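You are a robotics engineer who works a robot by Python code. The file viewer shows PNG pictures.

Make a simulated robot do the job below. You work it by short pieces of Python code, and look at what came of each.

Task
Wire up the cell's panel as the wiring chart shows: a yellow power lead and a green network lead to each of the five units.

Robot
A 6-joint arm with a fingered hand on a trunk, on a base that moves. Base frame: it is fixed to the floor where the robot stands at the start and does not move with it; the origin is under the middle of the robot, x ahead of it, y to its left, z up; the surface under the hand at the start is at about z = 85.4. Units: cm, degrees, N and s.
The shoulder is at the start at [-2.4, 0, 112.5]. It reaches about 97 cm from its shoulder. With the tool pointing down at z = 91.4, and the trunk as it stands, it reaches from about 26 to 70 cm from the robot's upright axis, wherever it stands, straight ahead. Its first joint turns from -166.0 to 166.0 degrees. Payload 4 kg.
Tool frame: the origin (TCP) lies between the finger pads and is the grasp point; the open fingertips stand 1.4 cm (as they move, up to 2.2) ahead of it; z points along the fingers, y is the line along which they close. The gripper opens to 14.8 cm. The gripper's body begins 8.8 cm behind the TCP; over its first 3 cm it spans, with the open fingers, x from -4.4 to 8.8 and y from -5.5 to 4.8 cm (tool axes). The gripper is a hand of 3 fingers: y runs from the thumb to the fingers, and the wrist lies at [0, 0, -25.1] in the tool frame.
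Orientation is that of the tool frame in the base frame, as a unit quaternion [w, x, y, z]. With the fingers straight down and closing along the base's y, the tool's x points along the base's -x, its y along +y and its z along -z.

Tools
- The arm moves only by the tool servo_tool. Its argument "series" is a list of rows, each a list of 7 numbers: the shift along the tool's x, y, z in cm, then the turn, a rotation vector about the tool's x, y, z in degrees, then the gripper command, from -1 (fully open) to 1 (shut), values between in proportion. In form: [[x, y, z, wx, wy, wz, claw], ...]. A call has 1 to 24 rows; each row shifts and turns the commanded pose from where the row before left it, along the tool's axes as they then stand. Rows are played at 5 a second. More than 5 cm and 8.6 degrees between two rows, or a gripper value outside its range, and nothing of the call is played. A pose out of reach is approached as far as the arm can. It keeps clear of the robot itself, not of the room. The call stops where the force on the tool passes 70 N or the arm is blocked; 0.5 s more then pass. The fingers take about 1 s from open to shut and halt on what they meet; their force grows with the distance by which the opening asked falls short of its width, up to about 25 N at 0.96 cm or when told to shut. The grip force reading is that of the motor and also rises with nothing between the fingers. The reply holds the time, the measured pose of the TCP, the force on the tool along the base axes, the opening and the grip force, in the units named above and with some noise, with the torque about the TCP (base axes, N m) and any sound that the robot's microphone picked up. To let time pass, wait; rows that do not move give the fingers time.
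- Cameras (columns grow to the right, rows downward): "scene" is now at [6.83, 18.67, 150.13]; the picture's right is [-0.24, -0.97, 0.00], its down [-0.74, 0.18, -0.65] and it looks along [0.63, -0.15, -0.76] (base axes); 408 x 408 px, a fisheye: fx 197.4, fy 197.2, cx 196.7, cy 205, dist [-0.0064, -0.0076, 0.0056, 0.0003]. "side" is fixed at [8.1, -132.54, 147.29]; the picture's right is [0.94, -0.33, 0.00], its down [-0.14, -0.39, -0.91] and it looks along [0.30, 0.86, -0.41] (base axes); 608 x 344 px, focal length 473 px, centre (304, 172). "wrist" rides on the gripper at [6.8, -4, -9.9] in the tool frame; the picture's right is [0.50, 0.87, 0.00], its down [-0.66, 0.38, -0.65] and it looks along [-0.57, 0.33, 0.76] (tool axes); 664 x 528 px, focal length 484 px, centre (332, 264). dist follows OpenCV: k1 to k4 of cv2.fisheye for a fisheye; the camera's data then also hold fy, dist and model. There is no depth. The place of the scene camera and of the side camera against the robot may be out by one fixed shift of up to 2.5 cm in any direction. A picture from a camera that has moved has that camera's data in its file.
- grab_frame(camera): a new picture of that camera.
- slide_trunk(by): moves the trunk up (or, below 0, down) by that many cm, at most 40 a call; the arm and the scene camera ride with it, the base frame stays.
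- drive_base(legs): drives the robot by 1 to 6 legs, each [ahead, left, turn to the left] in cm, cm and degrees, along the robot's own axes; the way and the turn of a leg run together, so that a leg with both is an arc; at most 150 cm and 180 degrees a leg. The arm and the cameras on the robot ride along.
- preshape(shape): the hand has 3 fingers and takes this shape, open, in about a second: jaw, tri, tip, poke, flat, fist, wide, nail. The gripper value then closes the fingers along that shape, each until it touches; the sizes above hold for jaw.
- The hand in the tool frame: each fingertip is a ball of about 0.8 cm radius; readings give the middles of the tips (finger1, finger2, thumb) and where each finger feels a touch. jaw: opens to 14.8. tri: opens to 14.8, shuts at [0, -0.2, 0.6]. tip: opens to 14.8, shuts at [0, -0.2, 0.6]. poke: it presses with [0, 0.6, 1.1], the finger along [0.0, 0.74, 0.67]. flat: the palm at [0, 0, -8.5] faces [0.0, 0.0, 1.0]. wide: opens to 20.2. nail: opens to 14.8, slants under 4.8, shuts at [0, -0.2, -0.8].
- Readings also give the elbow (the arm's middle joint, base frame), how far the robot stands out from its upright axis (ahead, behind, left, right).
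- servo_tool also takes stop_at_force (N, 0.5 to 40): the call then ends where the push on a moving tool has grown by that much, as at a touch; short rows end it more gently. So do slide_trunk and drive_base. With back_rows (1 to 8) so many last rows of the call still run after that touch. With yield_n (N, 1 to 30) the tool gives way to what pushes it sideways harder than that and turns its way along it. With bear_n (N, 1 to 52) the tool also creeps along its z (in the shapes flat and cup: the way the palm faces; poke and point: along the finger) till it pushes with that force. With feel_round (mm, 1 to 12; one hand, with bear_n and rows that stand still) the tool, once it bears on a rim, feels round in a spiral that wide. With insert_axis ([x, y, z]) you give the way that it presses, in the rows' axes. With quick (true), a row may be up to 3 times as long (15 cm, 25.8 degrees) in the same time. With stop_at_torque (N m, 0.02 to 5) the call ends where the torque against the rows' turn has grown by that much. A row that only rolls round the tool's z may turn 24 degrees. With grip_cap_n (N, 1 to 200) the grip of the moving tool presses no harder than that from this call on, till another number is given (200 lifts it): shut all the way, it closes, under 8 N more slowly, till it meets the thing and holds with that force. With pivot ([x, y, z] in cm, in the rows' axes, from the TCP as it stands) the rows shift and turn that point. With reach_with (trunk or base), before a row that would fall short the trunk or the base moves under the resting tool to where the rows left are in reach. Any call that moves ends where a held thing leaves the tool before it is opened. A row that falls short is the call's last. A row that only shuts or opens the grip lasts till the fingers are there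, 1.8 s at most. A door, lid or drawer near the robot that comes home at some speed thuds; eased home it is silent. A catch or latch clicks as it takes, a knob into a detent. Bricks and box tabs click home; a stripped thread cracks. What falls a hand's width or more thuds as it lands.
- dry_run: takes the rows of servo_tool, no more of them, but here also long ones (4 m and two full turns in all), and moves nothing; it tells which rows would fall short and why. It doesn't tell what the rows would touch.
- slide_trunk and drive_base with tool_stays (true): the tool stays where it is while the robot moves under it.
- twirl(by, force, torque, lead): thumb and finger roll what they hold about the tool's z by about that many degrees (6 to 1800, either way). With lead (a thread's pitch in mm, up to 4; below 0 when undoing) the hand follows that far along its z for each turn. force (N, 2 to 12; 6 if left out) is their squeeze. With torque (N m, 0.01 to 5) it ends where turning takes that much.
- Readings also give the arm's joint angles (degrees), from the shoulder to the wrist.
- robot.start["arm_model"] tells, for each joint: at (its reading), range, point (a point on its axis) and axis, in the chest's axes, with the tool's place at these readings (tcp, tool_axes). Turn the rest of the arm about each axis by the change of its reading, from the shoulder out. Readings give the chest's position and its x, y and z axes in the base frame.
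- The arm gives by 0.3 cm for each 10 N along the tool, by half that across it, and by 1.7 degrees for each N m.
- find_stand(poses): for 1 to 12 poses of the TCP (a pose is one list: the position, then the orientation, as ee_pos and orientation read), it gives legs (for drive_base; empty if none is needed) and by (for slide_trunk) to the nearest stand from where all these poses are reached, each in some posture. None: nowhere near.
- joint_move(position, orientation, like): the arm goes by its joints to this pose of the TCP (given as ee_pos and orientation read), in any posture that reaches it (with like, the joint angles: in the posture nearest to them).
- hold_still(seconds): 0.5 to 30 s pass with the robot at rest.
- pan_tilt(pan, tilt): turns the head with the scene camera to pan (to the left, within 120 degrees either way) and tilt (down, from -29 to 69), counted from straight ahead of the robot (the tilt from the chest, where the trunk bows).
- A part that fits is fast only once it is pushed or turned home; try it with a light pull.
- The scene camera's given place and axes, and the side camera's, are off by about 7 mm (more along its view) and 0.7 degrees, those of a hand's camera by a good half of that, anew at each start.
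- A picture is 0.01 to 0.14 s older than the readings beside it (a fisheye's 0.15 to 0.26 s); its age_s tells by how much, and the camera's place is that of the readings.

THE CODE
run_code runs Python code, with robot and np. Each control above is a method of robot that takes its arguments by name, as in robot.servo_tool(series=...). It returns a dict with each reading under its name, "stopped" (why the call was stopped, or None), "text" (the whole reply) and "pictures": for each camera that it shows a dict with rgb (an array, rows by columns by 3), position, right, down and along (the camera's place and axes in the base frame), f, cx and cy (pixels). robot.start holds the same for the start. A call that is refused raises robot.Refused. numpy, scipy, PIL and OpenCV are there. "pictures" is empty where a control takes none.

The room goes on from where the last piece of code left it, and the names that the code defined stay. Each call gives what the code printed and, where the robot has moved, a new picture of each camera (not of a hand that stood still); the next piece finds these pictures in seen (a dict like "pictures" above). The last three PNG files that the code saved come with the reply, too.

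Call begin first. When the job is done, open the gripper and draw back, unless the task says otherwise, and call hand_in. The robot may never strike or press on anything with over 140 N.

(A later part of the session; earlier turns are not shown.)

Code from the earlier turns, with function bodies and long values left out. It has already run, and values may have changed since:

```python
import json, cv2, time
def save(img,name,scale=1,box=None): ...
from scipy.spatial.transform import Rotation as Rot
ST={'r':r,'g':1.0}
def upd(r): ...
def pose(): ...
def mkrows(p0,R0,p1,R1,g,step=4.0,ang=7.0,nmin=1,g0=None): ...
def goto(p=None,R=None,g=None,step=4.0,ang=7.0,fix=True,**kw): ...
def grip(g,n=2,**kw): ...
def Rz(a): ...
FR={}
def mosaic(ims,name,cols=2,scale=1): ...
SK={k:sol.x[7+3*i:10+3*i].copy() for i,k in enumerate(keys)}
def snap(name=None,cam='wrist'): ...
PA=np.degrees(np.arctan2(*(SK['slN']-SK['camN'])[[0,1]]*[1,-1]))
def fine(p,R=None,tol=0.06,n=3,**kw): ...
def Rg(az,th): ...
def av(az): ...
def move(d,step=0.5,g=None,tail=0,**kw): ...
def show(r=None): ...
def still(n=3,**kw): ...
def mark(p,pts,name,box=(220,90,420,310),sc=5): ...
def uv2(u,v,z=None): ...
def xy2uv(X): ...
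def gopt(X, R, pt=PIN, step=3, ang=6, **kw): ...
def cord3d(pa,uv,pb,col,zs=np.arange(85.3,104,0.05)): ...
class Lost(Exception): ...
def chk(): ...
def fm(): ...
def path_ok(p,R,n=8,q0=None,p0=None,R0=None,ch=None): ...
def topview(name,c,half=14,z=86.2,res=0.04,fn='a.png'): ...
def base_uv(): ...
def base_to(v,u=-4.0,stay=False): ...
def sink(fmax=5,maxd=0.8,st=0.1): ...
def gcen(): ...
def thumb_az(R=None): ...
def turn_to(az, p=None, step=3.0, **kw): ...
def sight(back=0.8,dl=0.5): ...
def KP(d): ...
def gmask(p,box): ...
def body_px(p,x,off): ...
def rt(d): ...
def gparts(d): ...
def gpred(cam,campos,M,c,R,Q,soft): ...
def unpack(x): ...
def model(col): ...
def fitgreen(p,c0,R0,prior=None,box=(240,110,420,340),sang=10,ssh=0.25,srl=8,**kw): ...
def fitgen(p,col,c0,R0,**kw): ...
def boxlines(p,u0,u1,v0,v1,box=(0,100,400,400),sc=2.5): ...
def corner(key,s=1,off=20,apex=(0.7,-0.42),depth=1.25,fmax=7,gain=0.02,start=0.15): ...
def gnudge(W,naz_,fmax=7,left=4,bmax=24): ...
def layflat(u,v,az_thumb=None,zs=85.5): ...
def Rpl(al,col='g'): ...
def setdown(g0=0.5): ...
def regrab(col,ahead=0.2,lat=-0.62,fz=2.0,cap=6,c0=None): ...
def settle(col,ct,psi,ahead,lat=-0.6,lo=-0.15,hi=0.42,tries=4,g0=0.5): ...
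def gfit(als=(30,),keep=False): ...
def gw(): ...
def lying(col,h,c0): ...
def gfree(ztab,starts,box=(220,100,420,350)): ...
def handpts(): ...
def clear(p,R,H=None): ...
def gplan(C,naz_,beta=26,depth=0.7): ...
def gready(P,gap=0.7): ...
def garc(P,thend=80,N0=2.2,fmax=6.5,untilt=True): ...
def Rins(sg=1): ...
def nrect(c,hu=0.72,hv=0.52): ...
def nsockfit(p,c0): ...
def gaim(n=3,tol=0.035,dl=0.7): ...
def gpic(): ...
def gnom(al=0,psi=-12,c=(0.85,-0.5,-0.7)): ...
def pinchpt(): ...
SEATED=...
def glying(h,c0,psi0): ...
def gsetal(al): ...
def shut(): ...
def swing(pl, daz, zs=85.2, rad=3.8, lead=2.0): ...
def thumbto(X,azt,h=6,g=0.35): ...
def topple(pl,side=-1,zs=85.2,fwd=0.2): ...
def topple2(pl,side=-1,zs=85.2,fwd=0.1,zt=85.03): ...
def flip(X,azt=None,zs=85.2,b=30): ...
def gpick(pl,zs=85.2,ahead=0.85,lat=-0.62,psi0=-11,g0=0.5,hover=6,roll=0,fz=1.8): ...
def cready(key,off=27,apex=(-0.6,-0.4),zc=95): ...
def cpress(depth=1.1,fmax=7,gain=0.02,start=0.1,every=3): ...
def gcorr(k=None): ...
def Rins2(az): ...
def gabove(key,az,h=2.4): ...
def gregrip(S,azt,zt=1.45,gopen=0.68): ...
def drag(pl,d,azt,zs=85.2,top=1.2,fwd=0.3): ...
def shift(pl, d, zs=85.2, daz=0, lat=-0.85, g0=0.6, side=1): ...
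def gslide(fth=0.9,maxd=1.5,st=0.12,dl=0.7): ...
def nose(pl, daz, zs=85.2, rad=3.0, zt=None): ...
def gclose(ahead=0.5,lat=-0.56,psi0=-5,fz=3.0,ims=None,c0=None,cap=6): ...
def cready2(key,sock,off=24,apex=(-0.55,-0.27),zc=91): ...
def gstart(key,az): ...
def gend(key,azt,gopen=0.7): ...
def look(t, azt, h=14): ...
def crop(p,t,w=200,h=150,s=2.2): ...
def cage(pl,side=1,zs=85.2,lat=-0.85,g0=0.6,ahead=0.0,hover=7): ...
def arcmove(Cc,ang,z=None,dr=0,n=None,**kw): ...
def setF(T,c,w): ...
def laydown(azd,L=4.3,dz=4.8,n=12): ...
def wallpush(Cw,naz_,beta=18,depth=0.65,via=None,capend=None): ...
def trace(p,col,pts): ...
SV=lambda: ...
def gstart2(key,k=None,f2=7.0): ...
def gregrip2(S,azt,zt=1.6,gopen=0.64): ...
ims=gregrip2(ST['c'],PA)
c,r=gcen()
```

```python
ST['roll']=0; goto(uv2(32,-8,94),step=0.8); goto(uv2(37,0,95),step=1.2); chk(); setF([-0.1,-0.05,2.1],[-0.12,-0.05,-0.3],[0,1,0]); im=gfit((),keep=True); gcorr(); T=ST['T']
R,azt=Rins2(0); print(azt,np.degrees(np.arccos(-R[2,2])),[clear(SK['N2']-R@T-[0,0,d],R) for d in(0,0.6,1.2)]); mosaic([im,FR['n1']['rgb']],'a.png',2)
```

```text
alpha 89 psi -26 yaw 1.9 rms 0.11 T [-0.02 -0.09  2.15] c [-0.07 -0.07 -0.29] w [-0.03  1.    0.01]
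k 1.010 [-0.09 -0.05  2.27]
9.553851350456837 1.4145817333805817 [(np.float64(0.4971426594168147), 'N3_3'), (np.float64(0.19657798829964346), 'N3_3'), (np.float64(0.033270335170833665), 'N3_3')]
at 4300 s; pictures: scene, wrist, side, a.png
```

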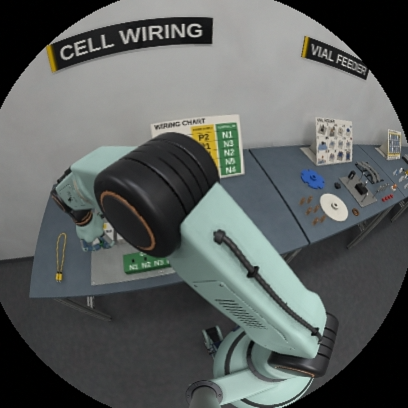

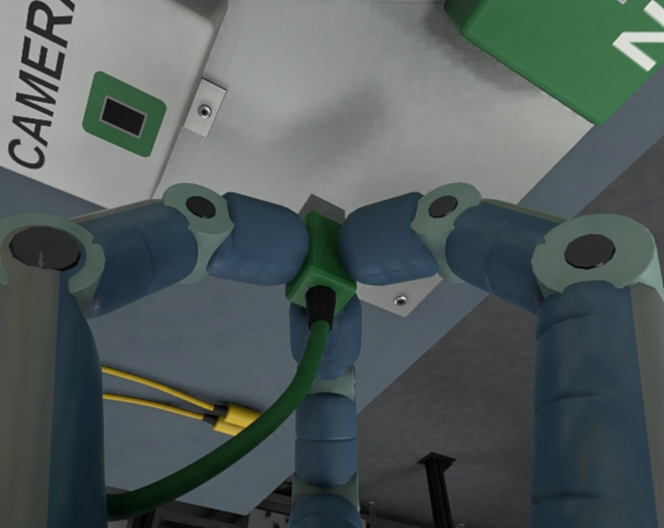

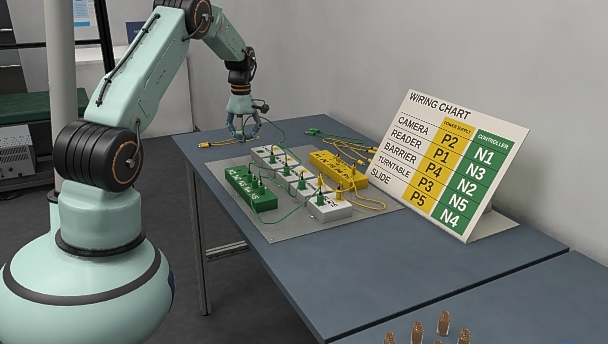

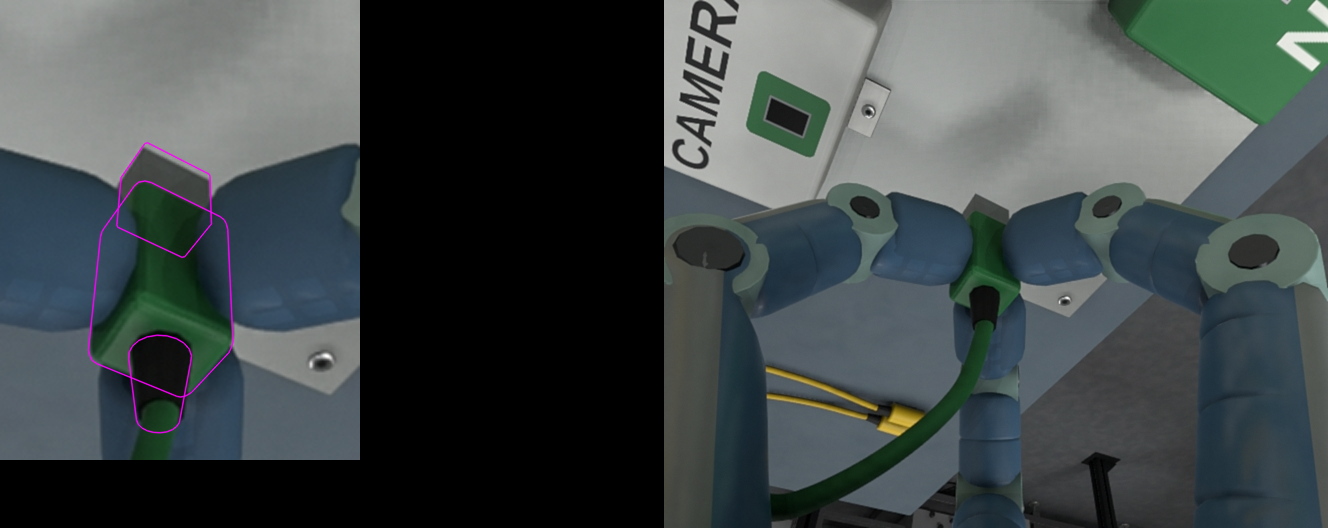

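```python
goto(uv2(32,-6,94.6),step=1.2); gcorr(1.0); R,azt=Rins2(0); T=ST['T']; gopt(SK['N2']+[0,0,3.4],R,T,step=1.2); fine(SK['N2']+[0,0,2.2]-R@T,R,step=0.8,stop_at_force=3); still(2); chk(); gstart2('N2',1.0)
```

```text
k 1.000 [-0.02 -0.09  2.15]
k 1.000 [-0.02 -0.09  2.15]
socket off [-0.13 -0.02  0.  ] 0.11678729640998721
aim err [0.14 0.1 ] fit 0.11
aim err [-0.01  0.06] fit 0.10
aim err [-0.03 -0.04] fit 0.11
aim err [-0.03 -0.04] fit 0.10
0.08 [0.3 0.3 0.1]; 0.08 [-0.2  0.2  0. ]; -0.03 [0.4 0.2 0.4]; -0.16 [ 0.4 -0.4  1.1]
-0.20 [-0.1 -0.3  1.7]; -0.16 [ 0.2 -0.7  2.6]; -0.23 [ 0.3 -0.2  3.6]
4320.3 ee [33.46, -9.25, 90.68] F [0.17, -0.45, 3.38] w 1.11 gf 8.0 tips [[1.23, 0.6, -0.83], [-1.28, 0.86, -0.75], [-0.04, -1.32, -0.8]] touch [[0.6, 0.75, -0.36], [-0.71, 0.64, -0.66], [-0.09, -0.76, -0.81]]
-0.34 [ 0.3 -0.7  4.4]; -0.39 [ 0.6 -0.3  3.2]; -0.41 [ 0.5 -0.1  4.3]; -0.63 [ 0.4 -1.5  5.3]; -0.67 [ 0.2 -0.8  6.9]; -0.71 [0.1 0.7 8.8]
4326.4 ee [33.59, -9.11, 90.2] F [0.01, 0.44, 8.54] w 1.19 gf 9.9 tips [[1.23, 0.6, -0.83], [-1.28, 0.86, -0.75], [0.07, -1.31, -0.93]] touch [[0.48, 0.72, -0.32], [-0.84, 0.7, -0.51], [-0.21, -0.85, -0.44]]
at 4326 s; pictures: scene, wrist, side, a.png
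```

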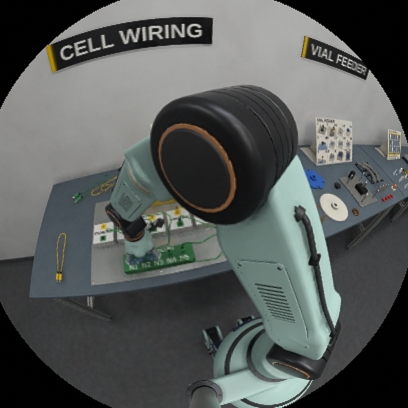

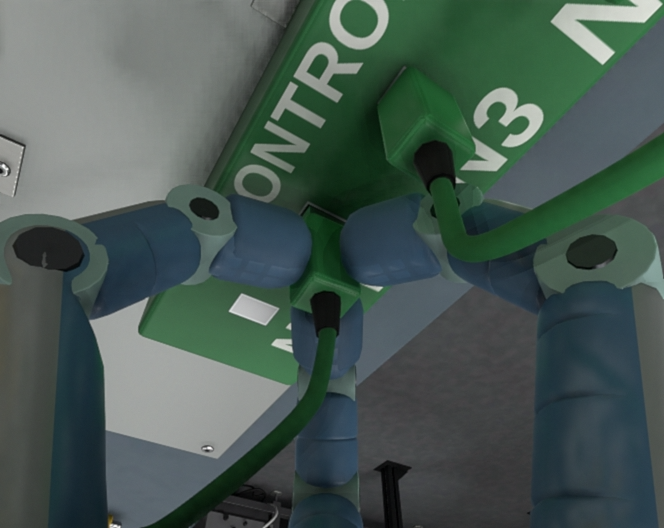

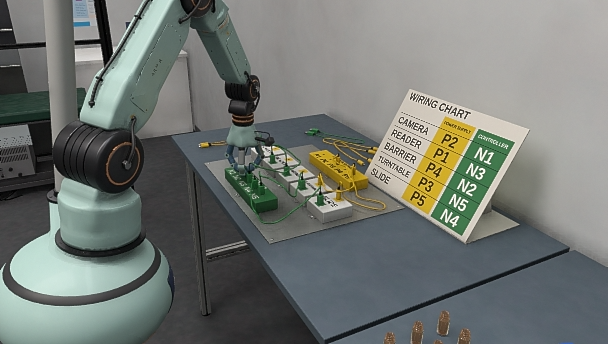

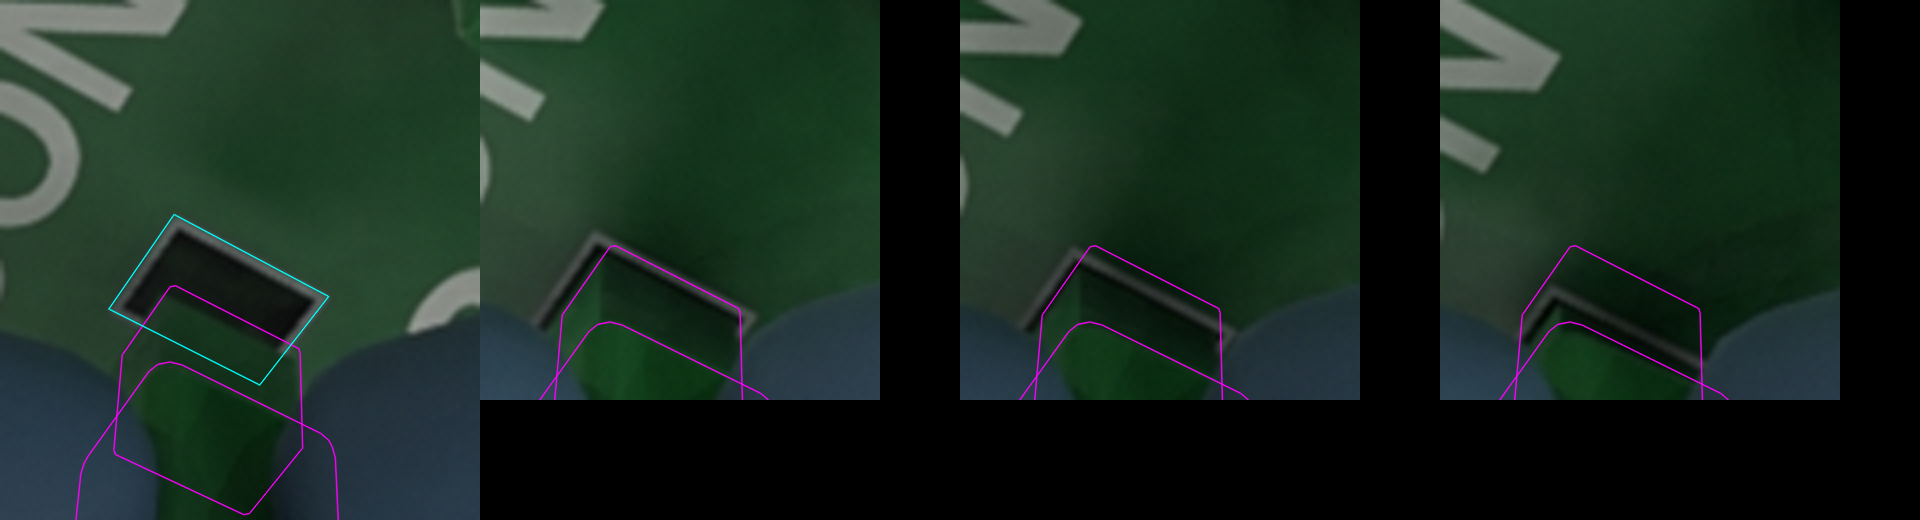

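```python
gend('N2',PA-7); print(SEATED); save(SV(),'a.png')
```

```text
4333.8 ee [33.67, -9.08, 90.26] F [-0.06, 0.67, 0.18] w 1.32 gf 6.2 tips [[1.34, 0.64, -0.82], [-1.32, 0.73, -0.78], [0.07, -1.46, -0.92]] touch [[0.7, 0.7, -0.79], [-0.62, 0.82, -0.43], [0.11, -0.85, -0.79]]
centre (array([-0.01,  0.02]), np.float64(1.4861226193287649))
1.33 [0.3 0.7 2.9] d0.0; 1.32 [-0.   0.1  5.2] d0.0; 1.25 [-1.   0.2  8.9] d0.1; 1.23 [-0.3 -0.1 10.3] d0.1; 1.09 [-0.6 -0.1 13. ] d0.1; 0.91 [-2.  -0.2 13. ] d0.0; 0.90 [-0.3  0.3 11.9] d0.0; 0.69 [-0.3 -0.4 10. ] d0.1['heard: snap']; 0.66 [-0.2  0.3 12.9] d0.1; 0.57 [-0.4  0.2 15.1] d0.1
4344.7 ee [33.58, -9.12, 89.33] F [-0.35, 0.15, 15.14] w 1.42 gf 17.1 tips [[1.27, 0.78, -0.91], [-1.33, 0.74, -0.93], [-0.02, -1.31, -0.88]] touch [[0.7, 0.7, -0.4], [-0.72, 0.85, -0.24], [0.39, -0.84, -0.35]]
snap True
pull 0.90 [-0.55  2.5  -3.32]
4358.1 ee [33.45, -9.31, 96.23] F [-0.31, -0.08, 0.65] w 2.47 gf 0.1 tips [[1.79, 0.99, -0.77], [-1.8, 0.96, -0.79], [0.06, -2.01, -0.86]] touch None
pull ok True
['slP', 'P5', 'ttP', 'P3', 'ttN', 'N5', 'slN', 'N4', 'rdN', 'baN', 'N3', 'N2']
at 4361 s; pictures: scene, wrist, side, b.png, a.png
```

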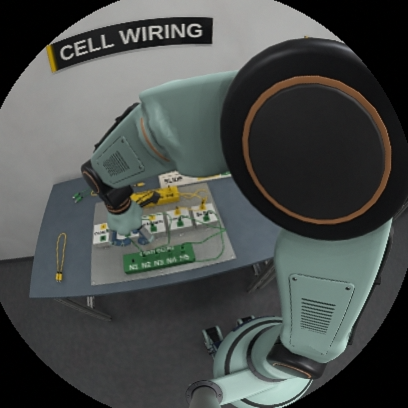

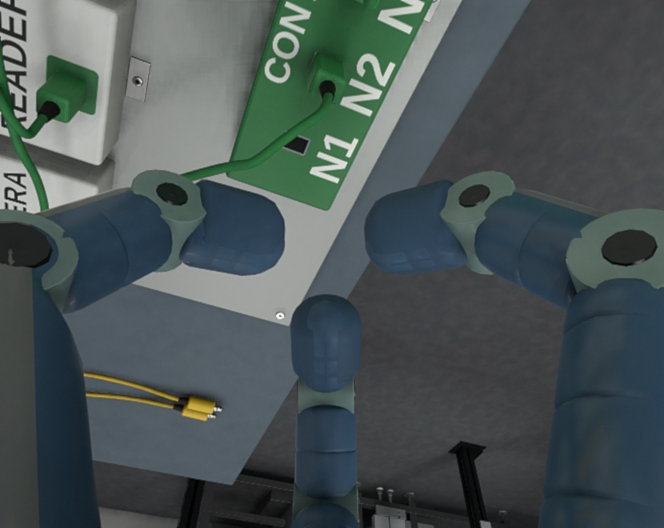

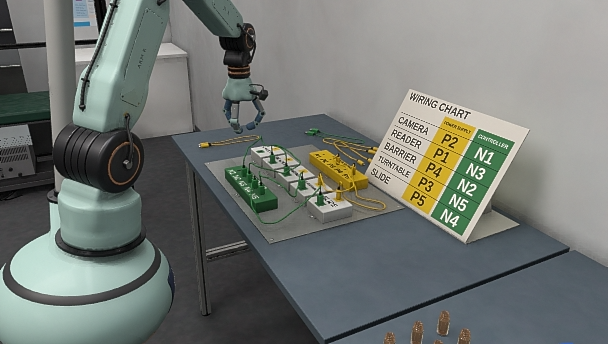

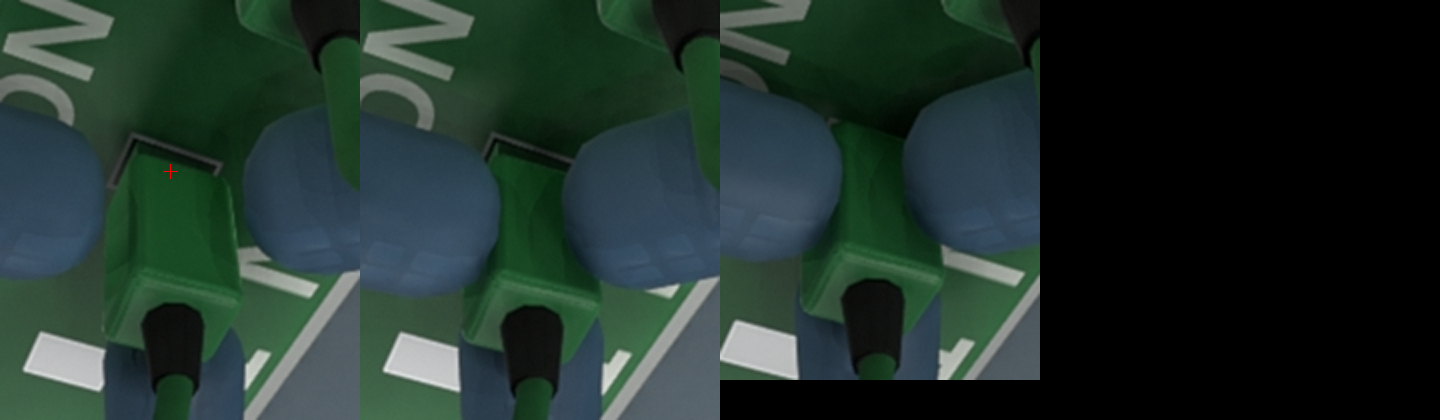

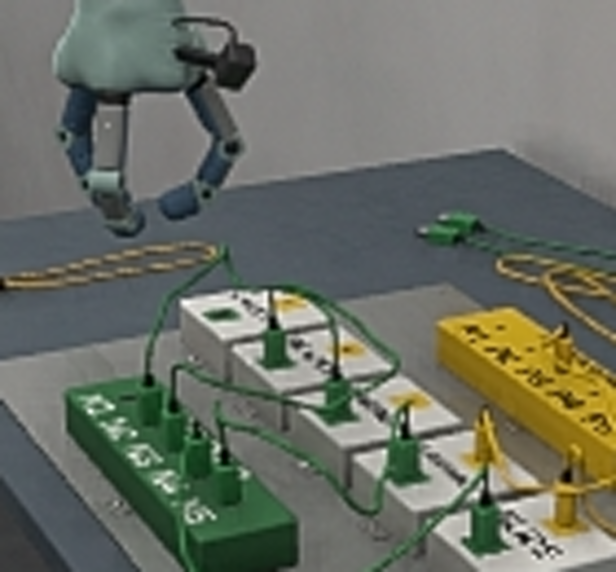

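```python
move([0,0,4],1.2); grip(0.0,4); turn_to(300,uv2(38,-8,107)); base_to(-20,stay=True); p=look(uv2(40,-8,92),280,h=14); FR['v1']=p; p2=look(uv2(40,-8,92),190,h=14); FR['v2']=p2; mosaic([p['rgb'],p2['rgb']],'a.png',2,1.45)
```

```text
base None [ -3.95 -19.8 ] 7.1 [38.82, -2.71, 107.1]
at 4377 s; pictures: scene, wrist, side, a.png
```

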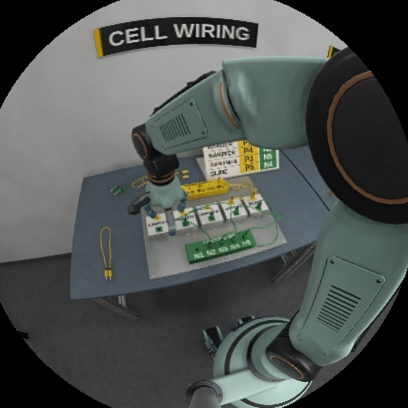

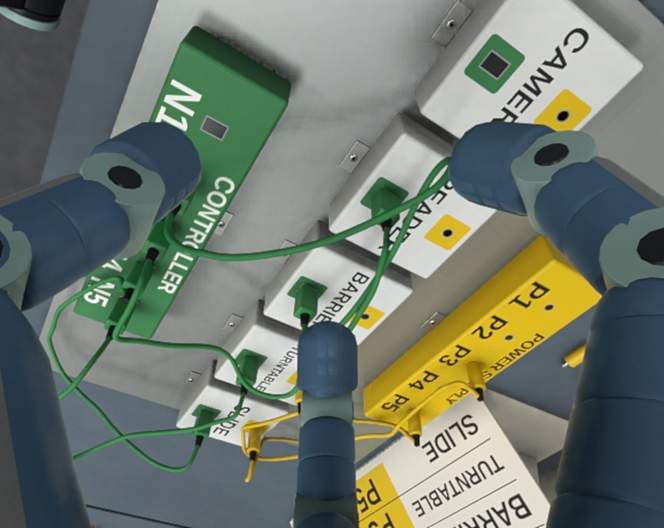

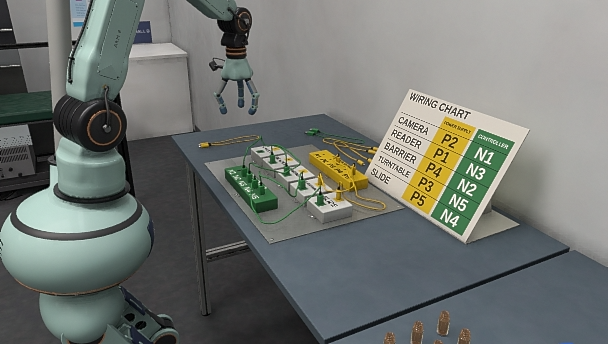

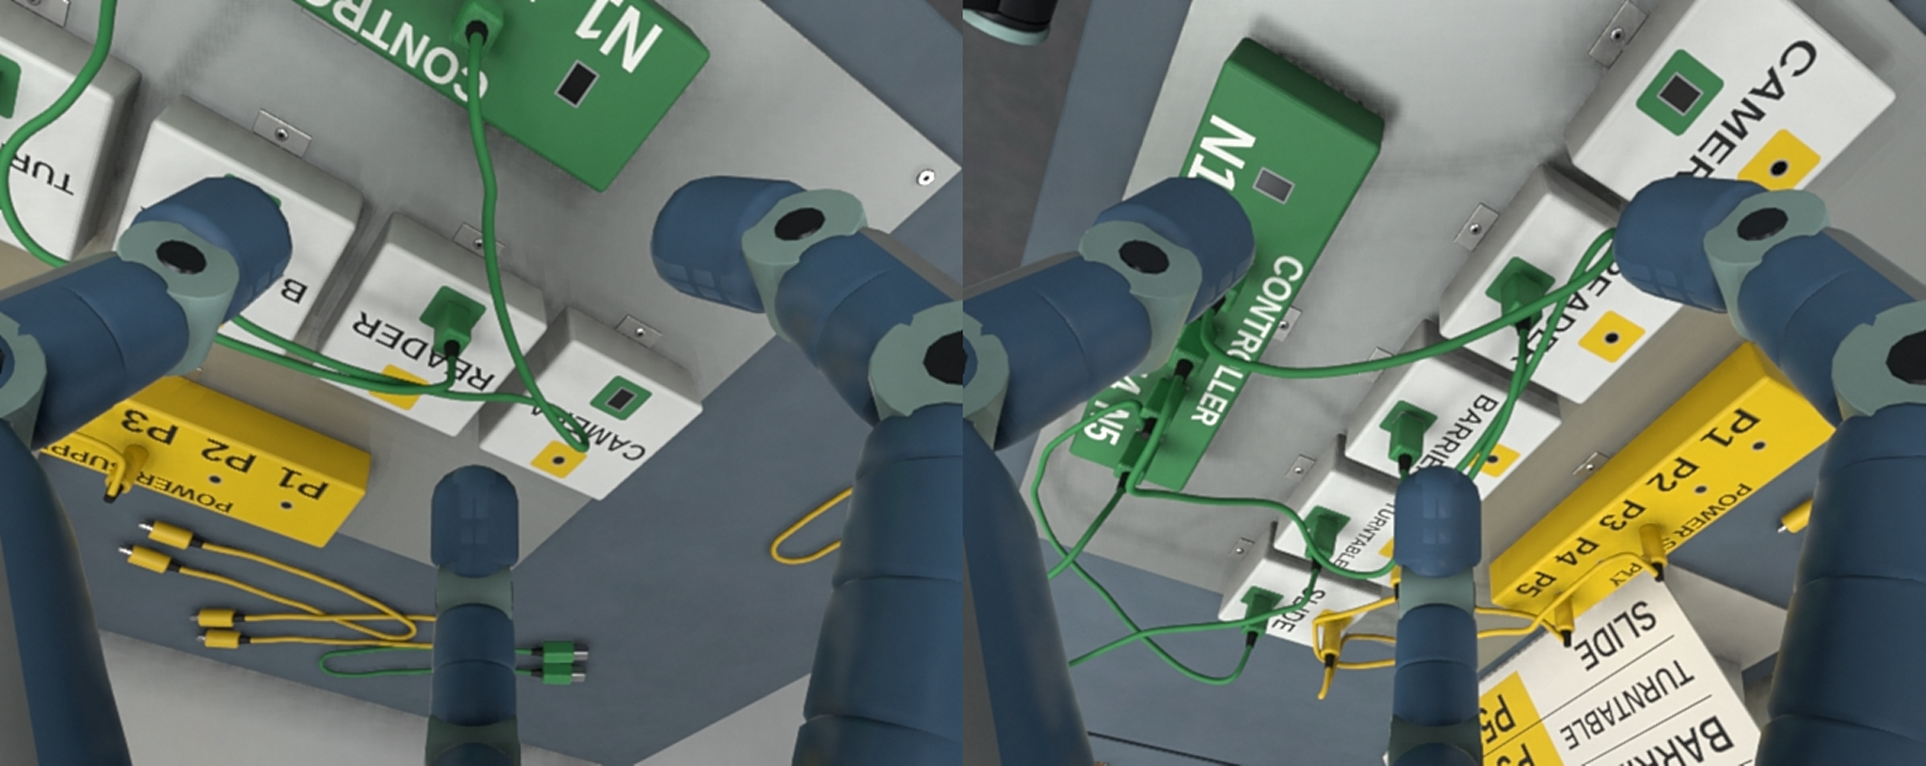

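```python
pa,pb=FR['v1'],FR['v2']
for uv in trace(pa,'g',[(327,50),(329,90),(338,130),(338,170),(346,215),(358,255),(375,282),(400,306),(385,283),(345,272),(290,265),(240,252),(190,235)]):
    print(np.round(uv),[(np.round(xy2uv(np.array(X)),1).tolist(),X[2],float(l)) for X,l in cord3d(pa,uv,pb,'g',zs=np.arange(91,103,0.05))])
```

```text
[326.  49.] [([32.6, -13.2], 93.37, 4.75), ([31.4, -13.9], 98.05, 3.2), ([30.7, -14.3], 100.47, 0.75)]
[329.  90.] [([34.5, -11.9], 92.07, 0.85), ([34.3, -12.1], 92.82, 0.35), ([33.8, -12.3], 94.13, 0.15), ([33.7, -12.4], 94.65, 0.0), ([33.3, -12.6], 95.82, 0.55), ([32.1, -13.3], 99.4, 4.2)]
[337. 130.] [([34.3, -11.6], 96.67, 0.35), ([33.7, -12.0], 98.24, 0.45), ([32.7, -12.7], 100.7, 2.3), ([32.0, -13.1], 102.37, 0.15)]
[337. 170.] [([35.8, -10.7], 96.9, 0.5), ([33.1, -12.4], 102.52, 0.15)]
[346. 215.] [([37.7, -9.0], 96.9, 0.6), ([34.2, -11.4], 102.9, 0.1)]
[360. 255.] [([41.6, -5.4], 93.65, 1.9), ([39.5, -6.9], 96.77, 1.0)]
[376. 281.] [([42.9, -3.3], 93.62, 0.85), ([41.0, -4.8], 96.13, 1.6), ([37.7, -7.6], 100.8, 0.8)]
[400. 305.] [([42.3, -2.1], 95.47, 0.55), ([41.1, -3.2], 97.1, 2.0), ([37.4, -6.6], 101.9, 0.7)]
[384. 285.] [([43.5, -2.2], 92.8, 0.0), ([43.0, -2.5], 93.4, 0.0), ([42.6, -2.9], 93.96, 0.85), ([40.7, -4.6], 96.65, 1.7), ([37.5, -7.3], 100.97, 0.55)]
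[345. 274.] [([44.8, -4.3], 91.6, 0.0), ([43.3, -5.3], 93.6, 0.6), ([42.1, -6.2], 95.32, 0.25), ([38.7, -8.5], 99.9, 1.1)]
[290. 268.] [([43.8, -8.9], 94.82, 1.0), ([39.8, -10.7], 99.77, 0.15), ([37.7, -11.7], 102.4, 1.1)]
[240. 255.] [([44.2, -11.9], 95.15, 1.9), ([38.4, -13.5], 102.05, 0.5)]
[190. 234.] [([46.0, -14.6], 93.05, 0.95), ([39.3, -15.3], 101.0, 0.1), ([38.8, -15.4], 101.55, 0.2), ([37.7, -15.5], 102.9, 0.1)]
at 4377 s; pictures: none, as the robot has not moved
```

```python
def quat(R):
    q=Rot.from_matrix(R).as_quat(); return [float(q[3]),float(q[0]),float(q[1]),float(q[2])]
turn_to(200,uv2(45,12,106)); base_to(12,stay=True); print(ST['r']['text'][-520:])
for t in [(68,12,86),(72,12,86),(76,12,86)]:
    r=robot.find_stand(poses=[[float(x) for x in uv2(*t)]+quat(Rg(200,0))]); print(t,r['text'][:300])
p0,R0=pose(); print(robot.dry_run(series=mkrows(p0,R0,uv2(70,12,87),R0,0.0,step=30,ang=90))['text'])
grip(-0.6,4); R=Rg(250,0); Rt=Rot.from_rotvec(av(PA-90)*np.radians(20)).as_matrix()@R; print(path_ok(uv2(66,8,108),Rt,n=6)); 
```

```text
base None [-3.85 12.57] 7.2 [42.9, 18.45, 106.1]
rque: [0.02, 0.02, -0.04]
grip_width: 7.32
gripper_force: 0.1
shape: nail
fingertips: [[3.9, 2.18, 0.57], [-3.89, 2.25, 0.63], [-0.02, -4.51, 0.55]]
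joint angles: [-0.4, 17.4, 0.0, 95.2, -0.2, 59.7, -12.1]
elbow: [11.19, 14.02, 144.87]
trunk travel left (down, up): [-27.7, 4.0]
robot x, y, heading: [-5.49, 11.95, 7.2]
stands out: [54.6, 27.7, 35.0, 26.0]
chest position: [-10.66, 11.34, 113.19]
chest axes: [[0.9835, 0.1258, -0.1302], [-0.1269, 0.9919, -0.0002], [0.1292, 0.0167, 0.9915]]
head pan, tilt: [-13.9, 50.0]
(68, 12, 86) legs: [[15.0, 0.0, 0.0]]
by: 0.0
(72, 12, 86) legs: [[22.5, -7.5, 0.0]]
by: -10.0
(76, 12, 86) legs: [[30.0, -7.5, 0.0]]
by: -20.0
would fall short: row 2 (row 2: the arm is stretched; short by 4.5 cm and 0.0 degrees; no clear posture reaches the last pose from here; it does with the base 10.0 cm ahead and 0.0 to the left; it does with the tool turned by [10.0, -28.0, 0.0] degrees about the base axes; with reach_with the robot looks for a place from which the rows are in reach)
fingertips at the last pose, as now bent (base frame): [[68.5, 25.5, 86.4], [71.3, 18.2, 86.4], [63.6, 19.5, 86.4]]
(np.float64(50.29738940631256), array([  3.99,  37.74,   0.  ,  59.2 ,   2.37,  55.66, -67.58]), np.float64(10.485150383147612))
at 4387 s; pictures: scene, wrist, side
```

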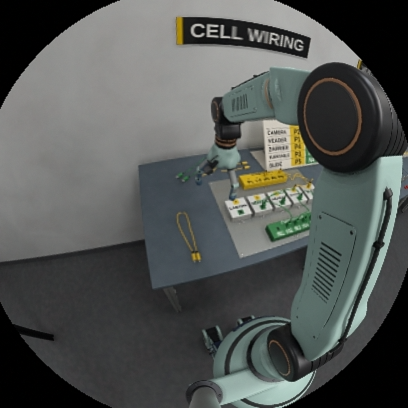

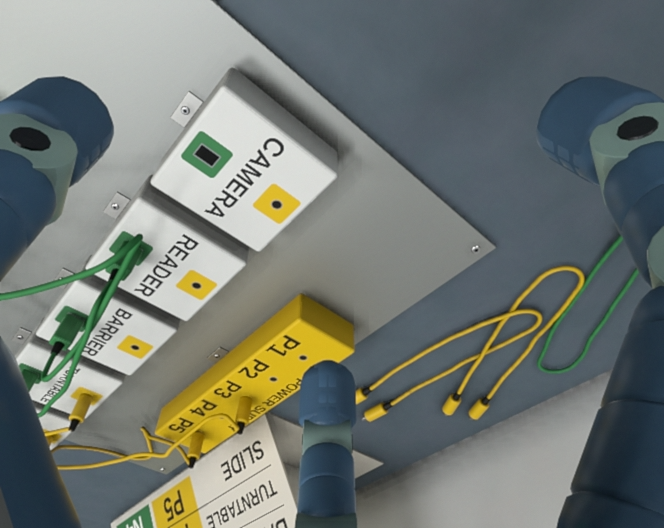

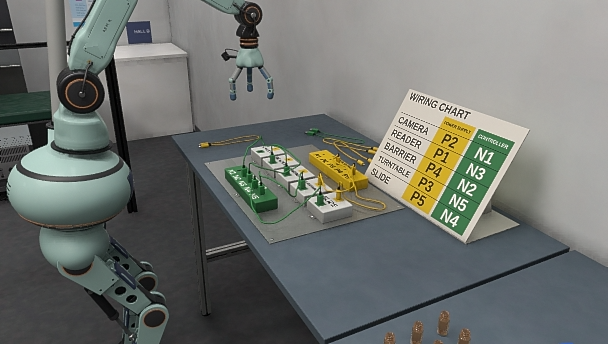

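```python
R=Rg(248,0); Rt=Rot.from_rotvec(av(PA-90)*np.radians(8)).as_matrix()@R; goto(uv2(62,5,104),Rt,step=2); still(2); p=snap('h1'); save(p['rgb'],'b.png',1.5); topview('h1',uv2(75,5,85.4),half=22,z=85.45,res=0.04); print(Rt[:,2])
```

```text
[ 0.14  0.02 -0.99]
at 4390 s; pictures: scene, wrist, side, b.png, a.png
```

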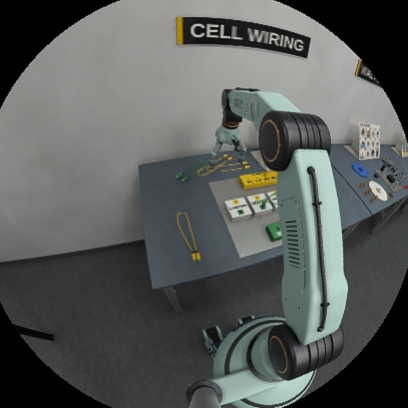

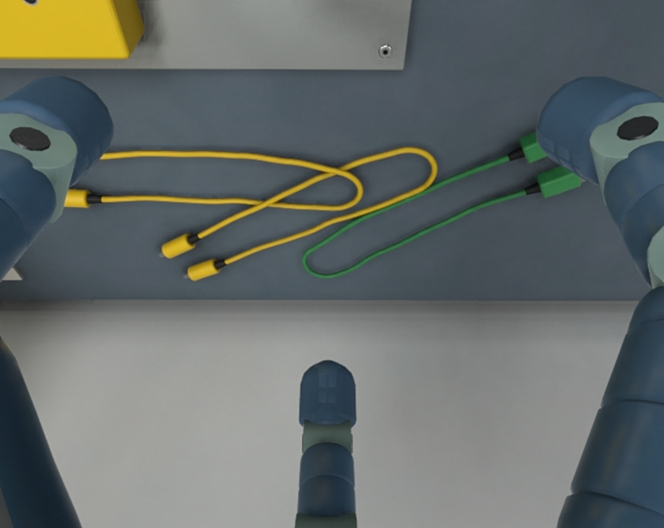

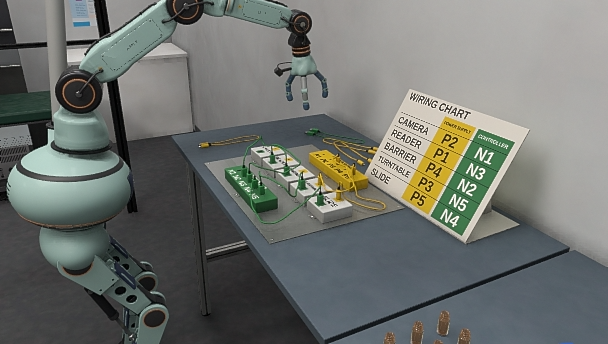

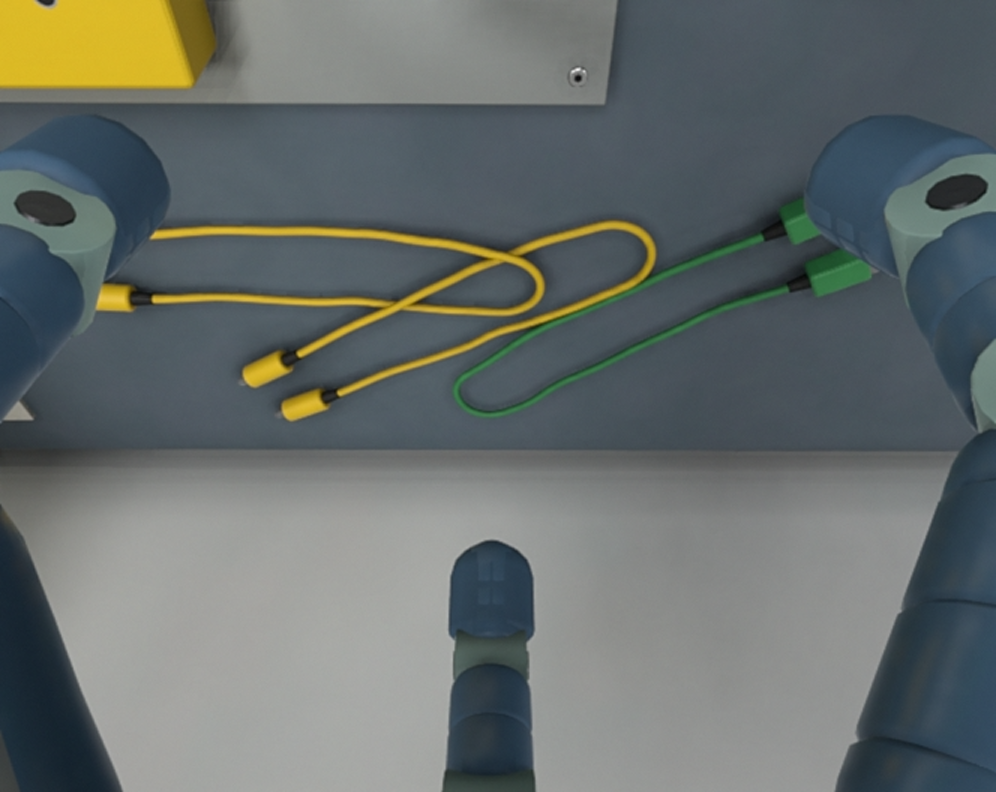

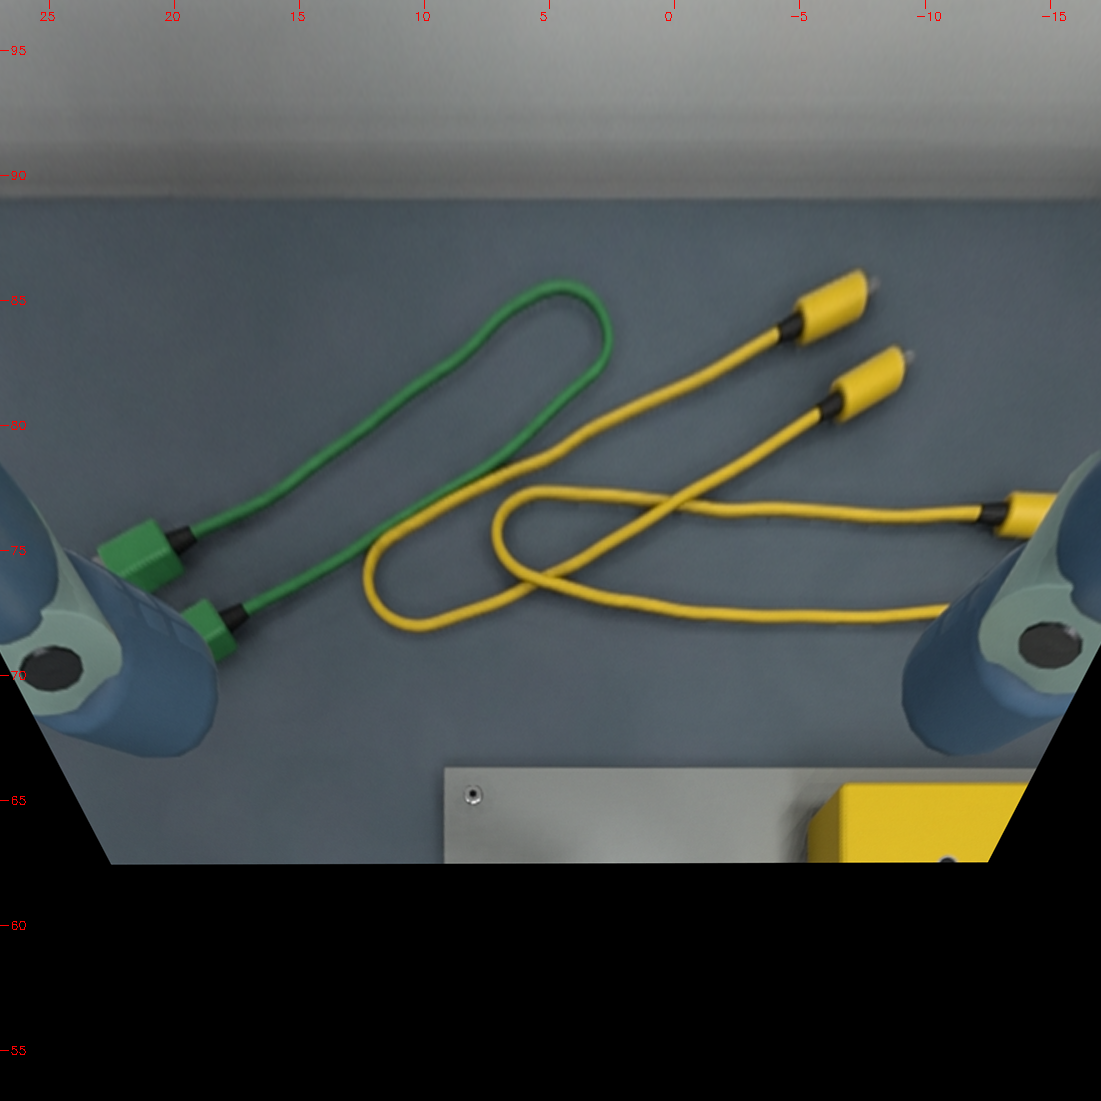

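```python
goto(uv2(40,10,110),Rg(200,0),step=3); ims=[]
for pan,tilt in [(45,55),(90,50)]:
    upd(robot.pan_tilt(pan=pan,tilt=tilt)); s=robot.grab_frame(camera='scene')['pictures']['scene']; FR['sc%d'%pan]=s; ims.append(cv2.resize(s['rgb'],None,fx=2.3,fy=2.3,interpolation=cv2.INTER_CUBIC))
mosaic(ims,'a.png',2); print({k:v for k,v in s.items() if k!='rgb'})
```

```text
{'position': array([-12.1 ,  42.12, 150.27]), 'right': array([0.99, 0.13, 0.  ]), 'down': array([ 0.1 , -0.76, -0.64]), 'along': array([-0.08,  0.64, -0.77]), 'f': 197.4, 'cx': 196.7, 'cy': 205.0, 'fy': 197.2, 'dist': array([-0.01, -0.01,  0.01,  0.  ]), 'model': 'fisheye', 'age_s': 0.227}
at 4395 s; pictures: scene, wrist, side, a.png
```

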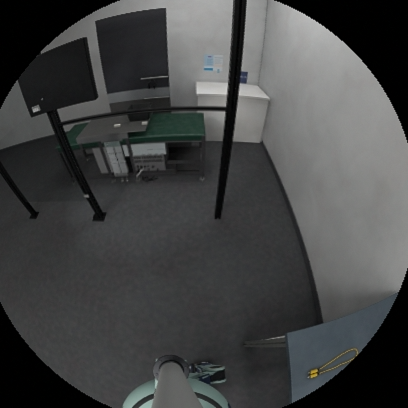

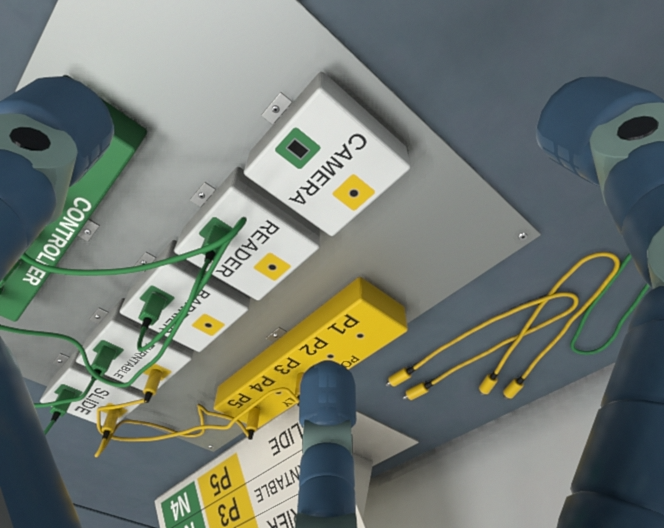

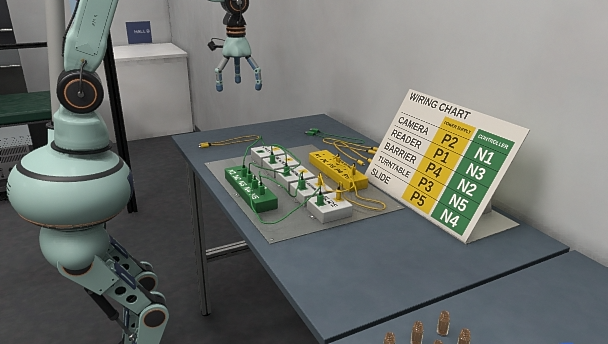

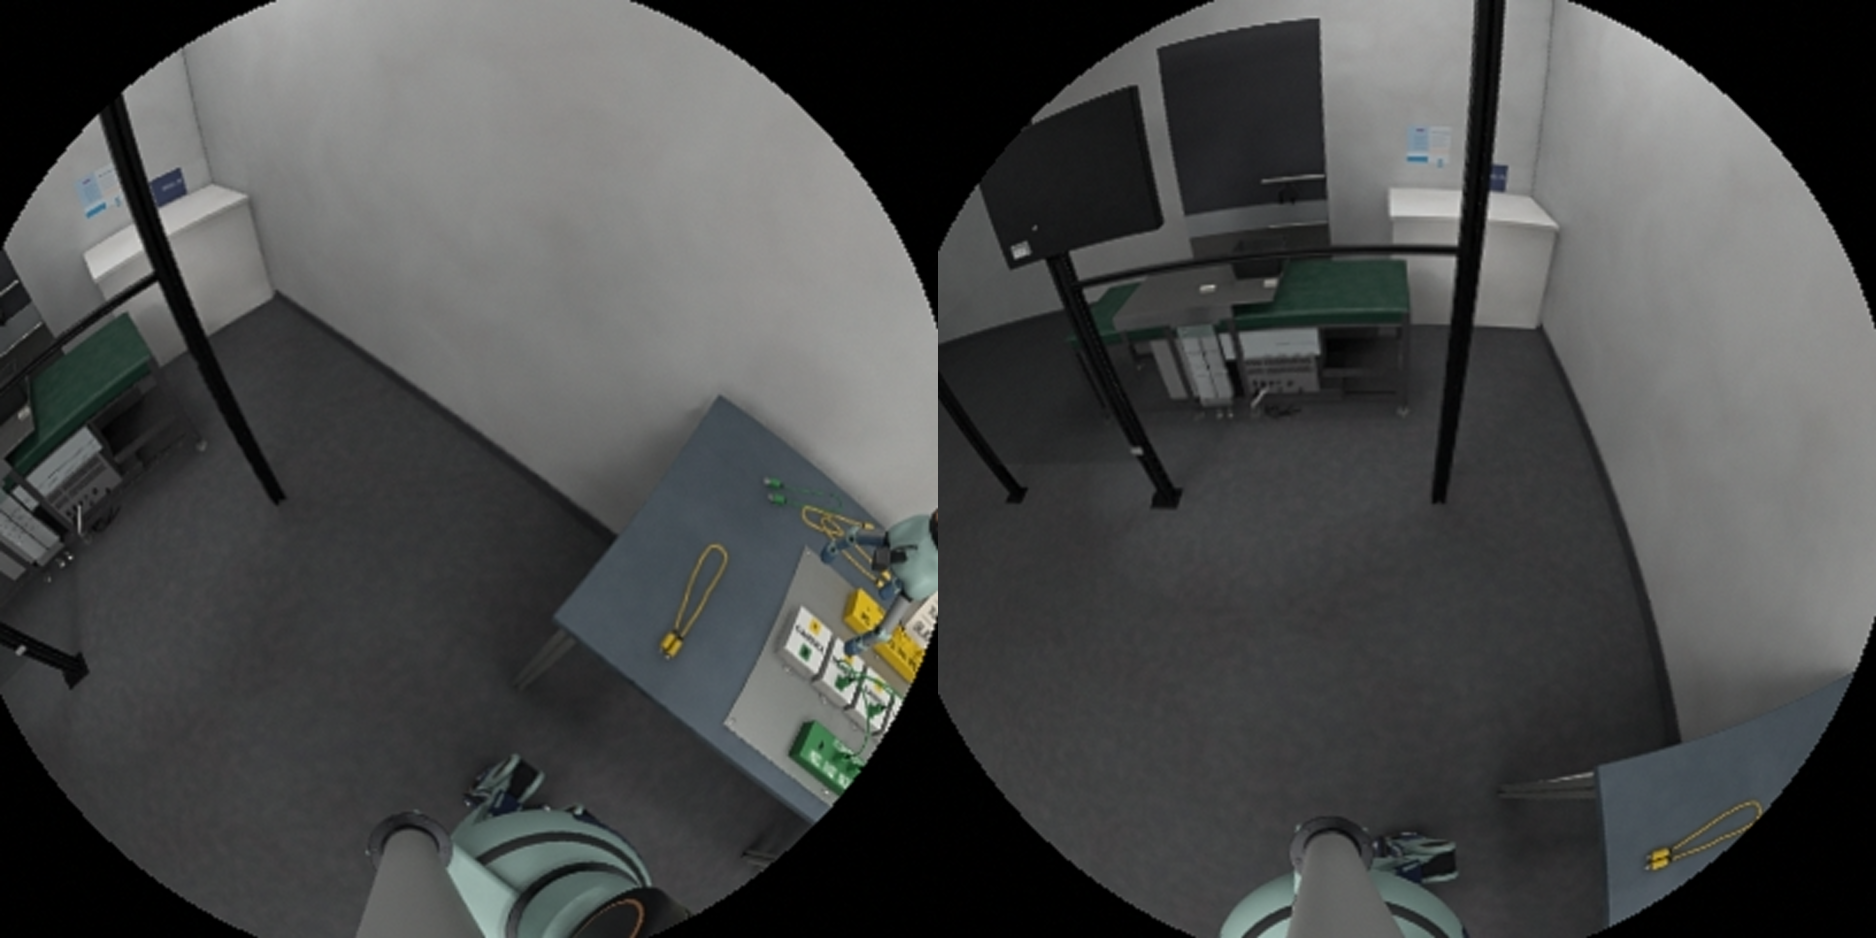

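```python
upd(robot.pan_tilt(pan=-10,tilt=55)); grip(0.3,4); goto(uv2(38,12.5,112),Rg(200,0),step=3); base_to(85); b=np.r_[ST['r']['robot x, y, heading'][:2],0]
for a in(-25,-50,-75): goto(b+av(PA+a)*40+[0,0,112],Rg(200+a,0),step=3)
print(ST['r']['stands out'], base_uv())
```

```text
base None [-4.41 84.89] 8.0 [25.76, 89.89, 111.9]
[26.0, 27.7, 34.5, 46.0] [-4.41 84.87]
at 4412 s; pictures: scene, wrist, side
```

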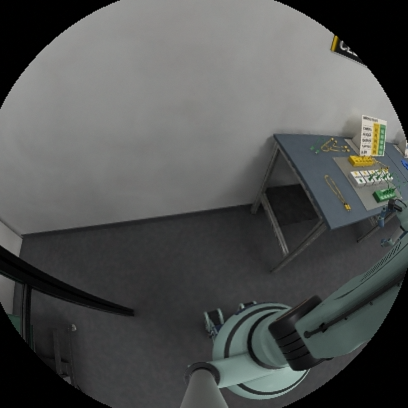

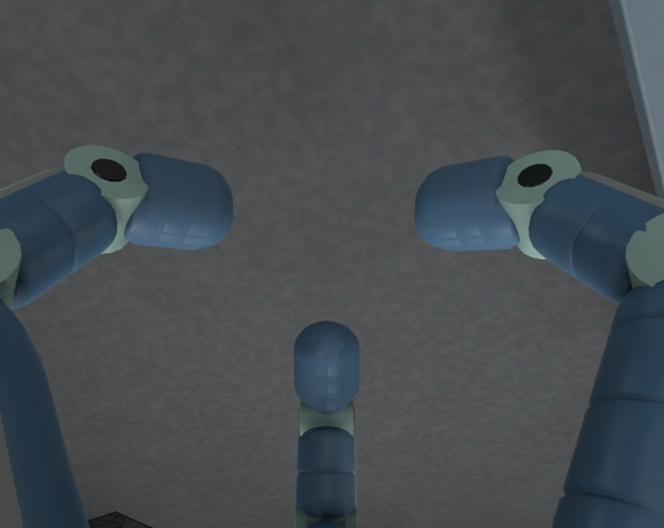

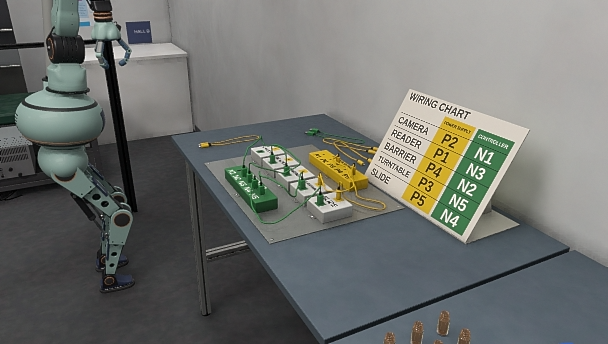

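```python
for a in(-50,-25,0): goto(b+av(PA+a)*40+[0,0,112],Rg(200+a,0),step=3)
def base_go(u,v,h,stay=False):
    b=ST['r']['robot x, y, heading']; d=Rz(-b[2])@(uv2(u,v)-[b[0],b[1],0]); kw=dict(tool_stays=True) if stay else {}
    r=upd(robot.drive_base(legs=[[float(d[0]),float(d[1]),float(PA+h-b[2])]],**kw)); print('base',r['stopped'],base_uv(),r['robot x, y, heading'][2]-PA,xy2uv(np.array(r['ee_pos'])))
r=upd(robot.drive_base(legs=[[0,0,-90]])); print(r['stopped'],r['robot x, y, heading']); base_go(46,84,-90)
p=snap('e1'); topview('e1',uv2(52,36,85.2),half=22,z=85.2,res=0.05); print(thumb_az())
```

```text
goto err 0.3256338532327812 0.49709889781426425
None [-15.57, 83.82, -82.7]
base None [45.28 84.16] -89.7413381111635 [45.13 44.  ]
109.2249598230479
at 4426 s; pictures: scene, wrist, side, a.png
```

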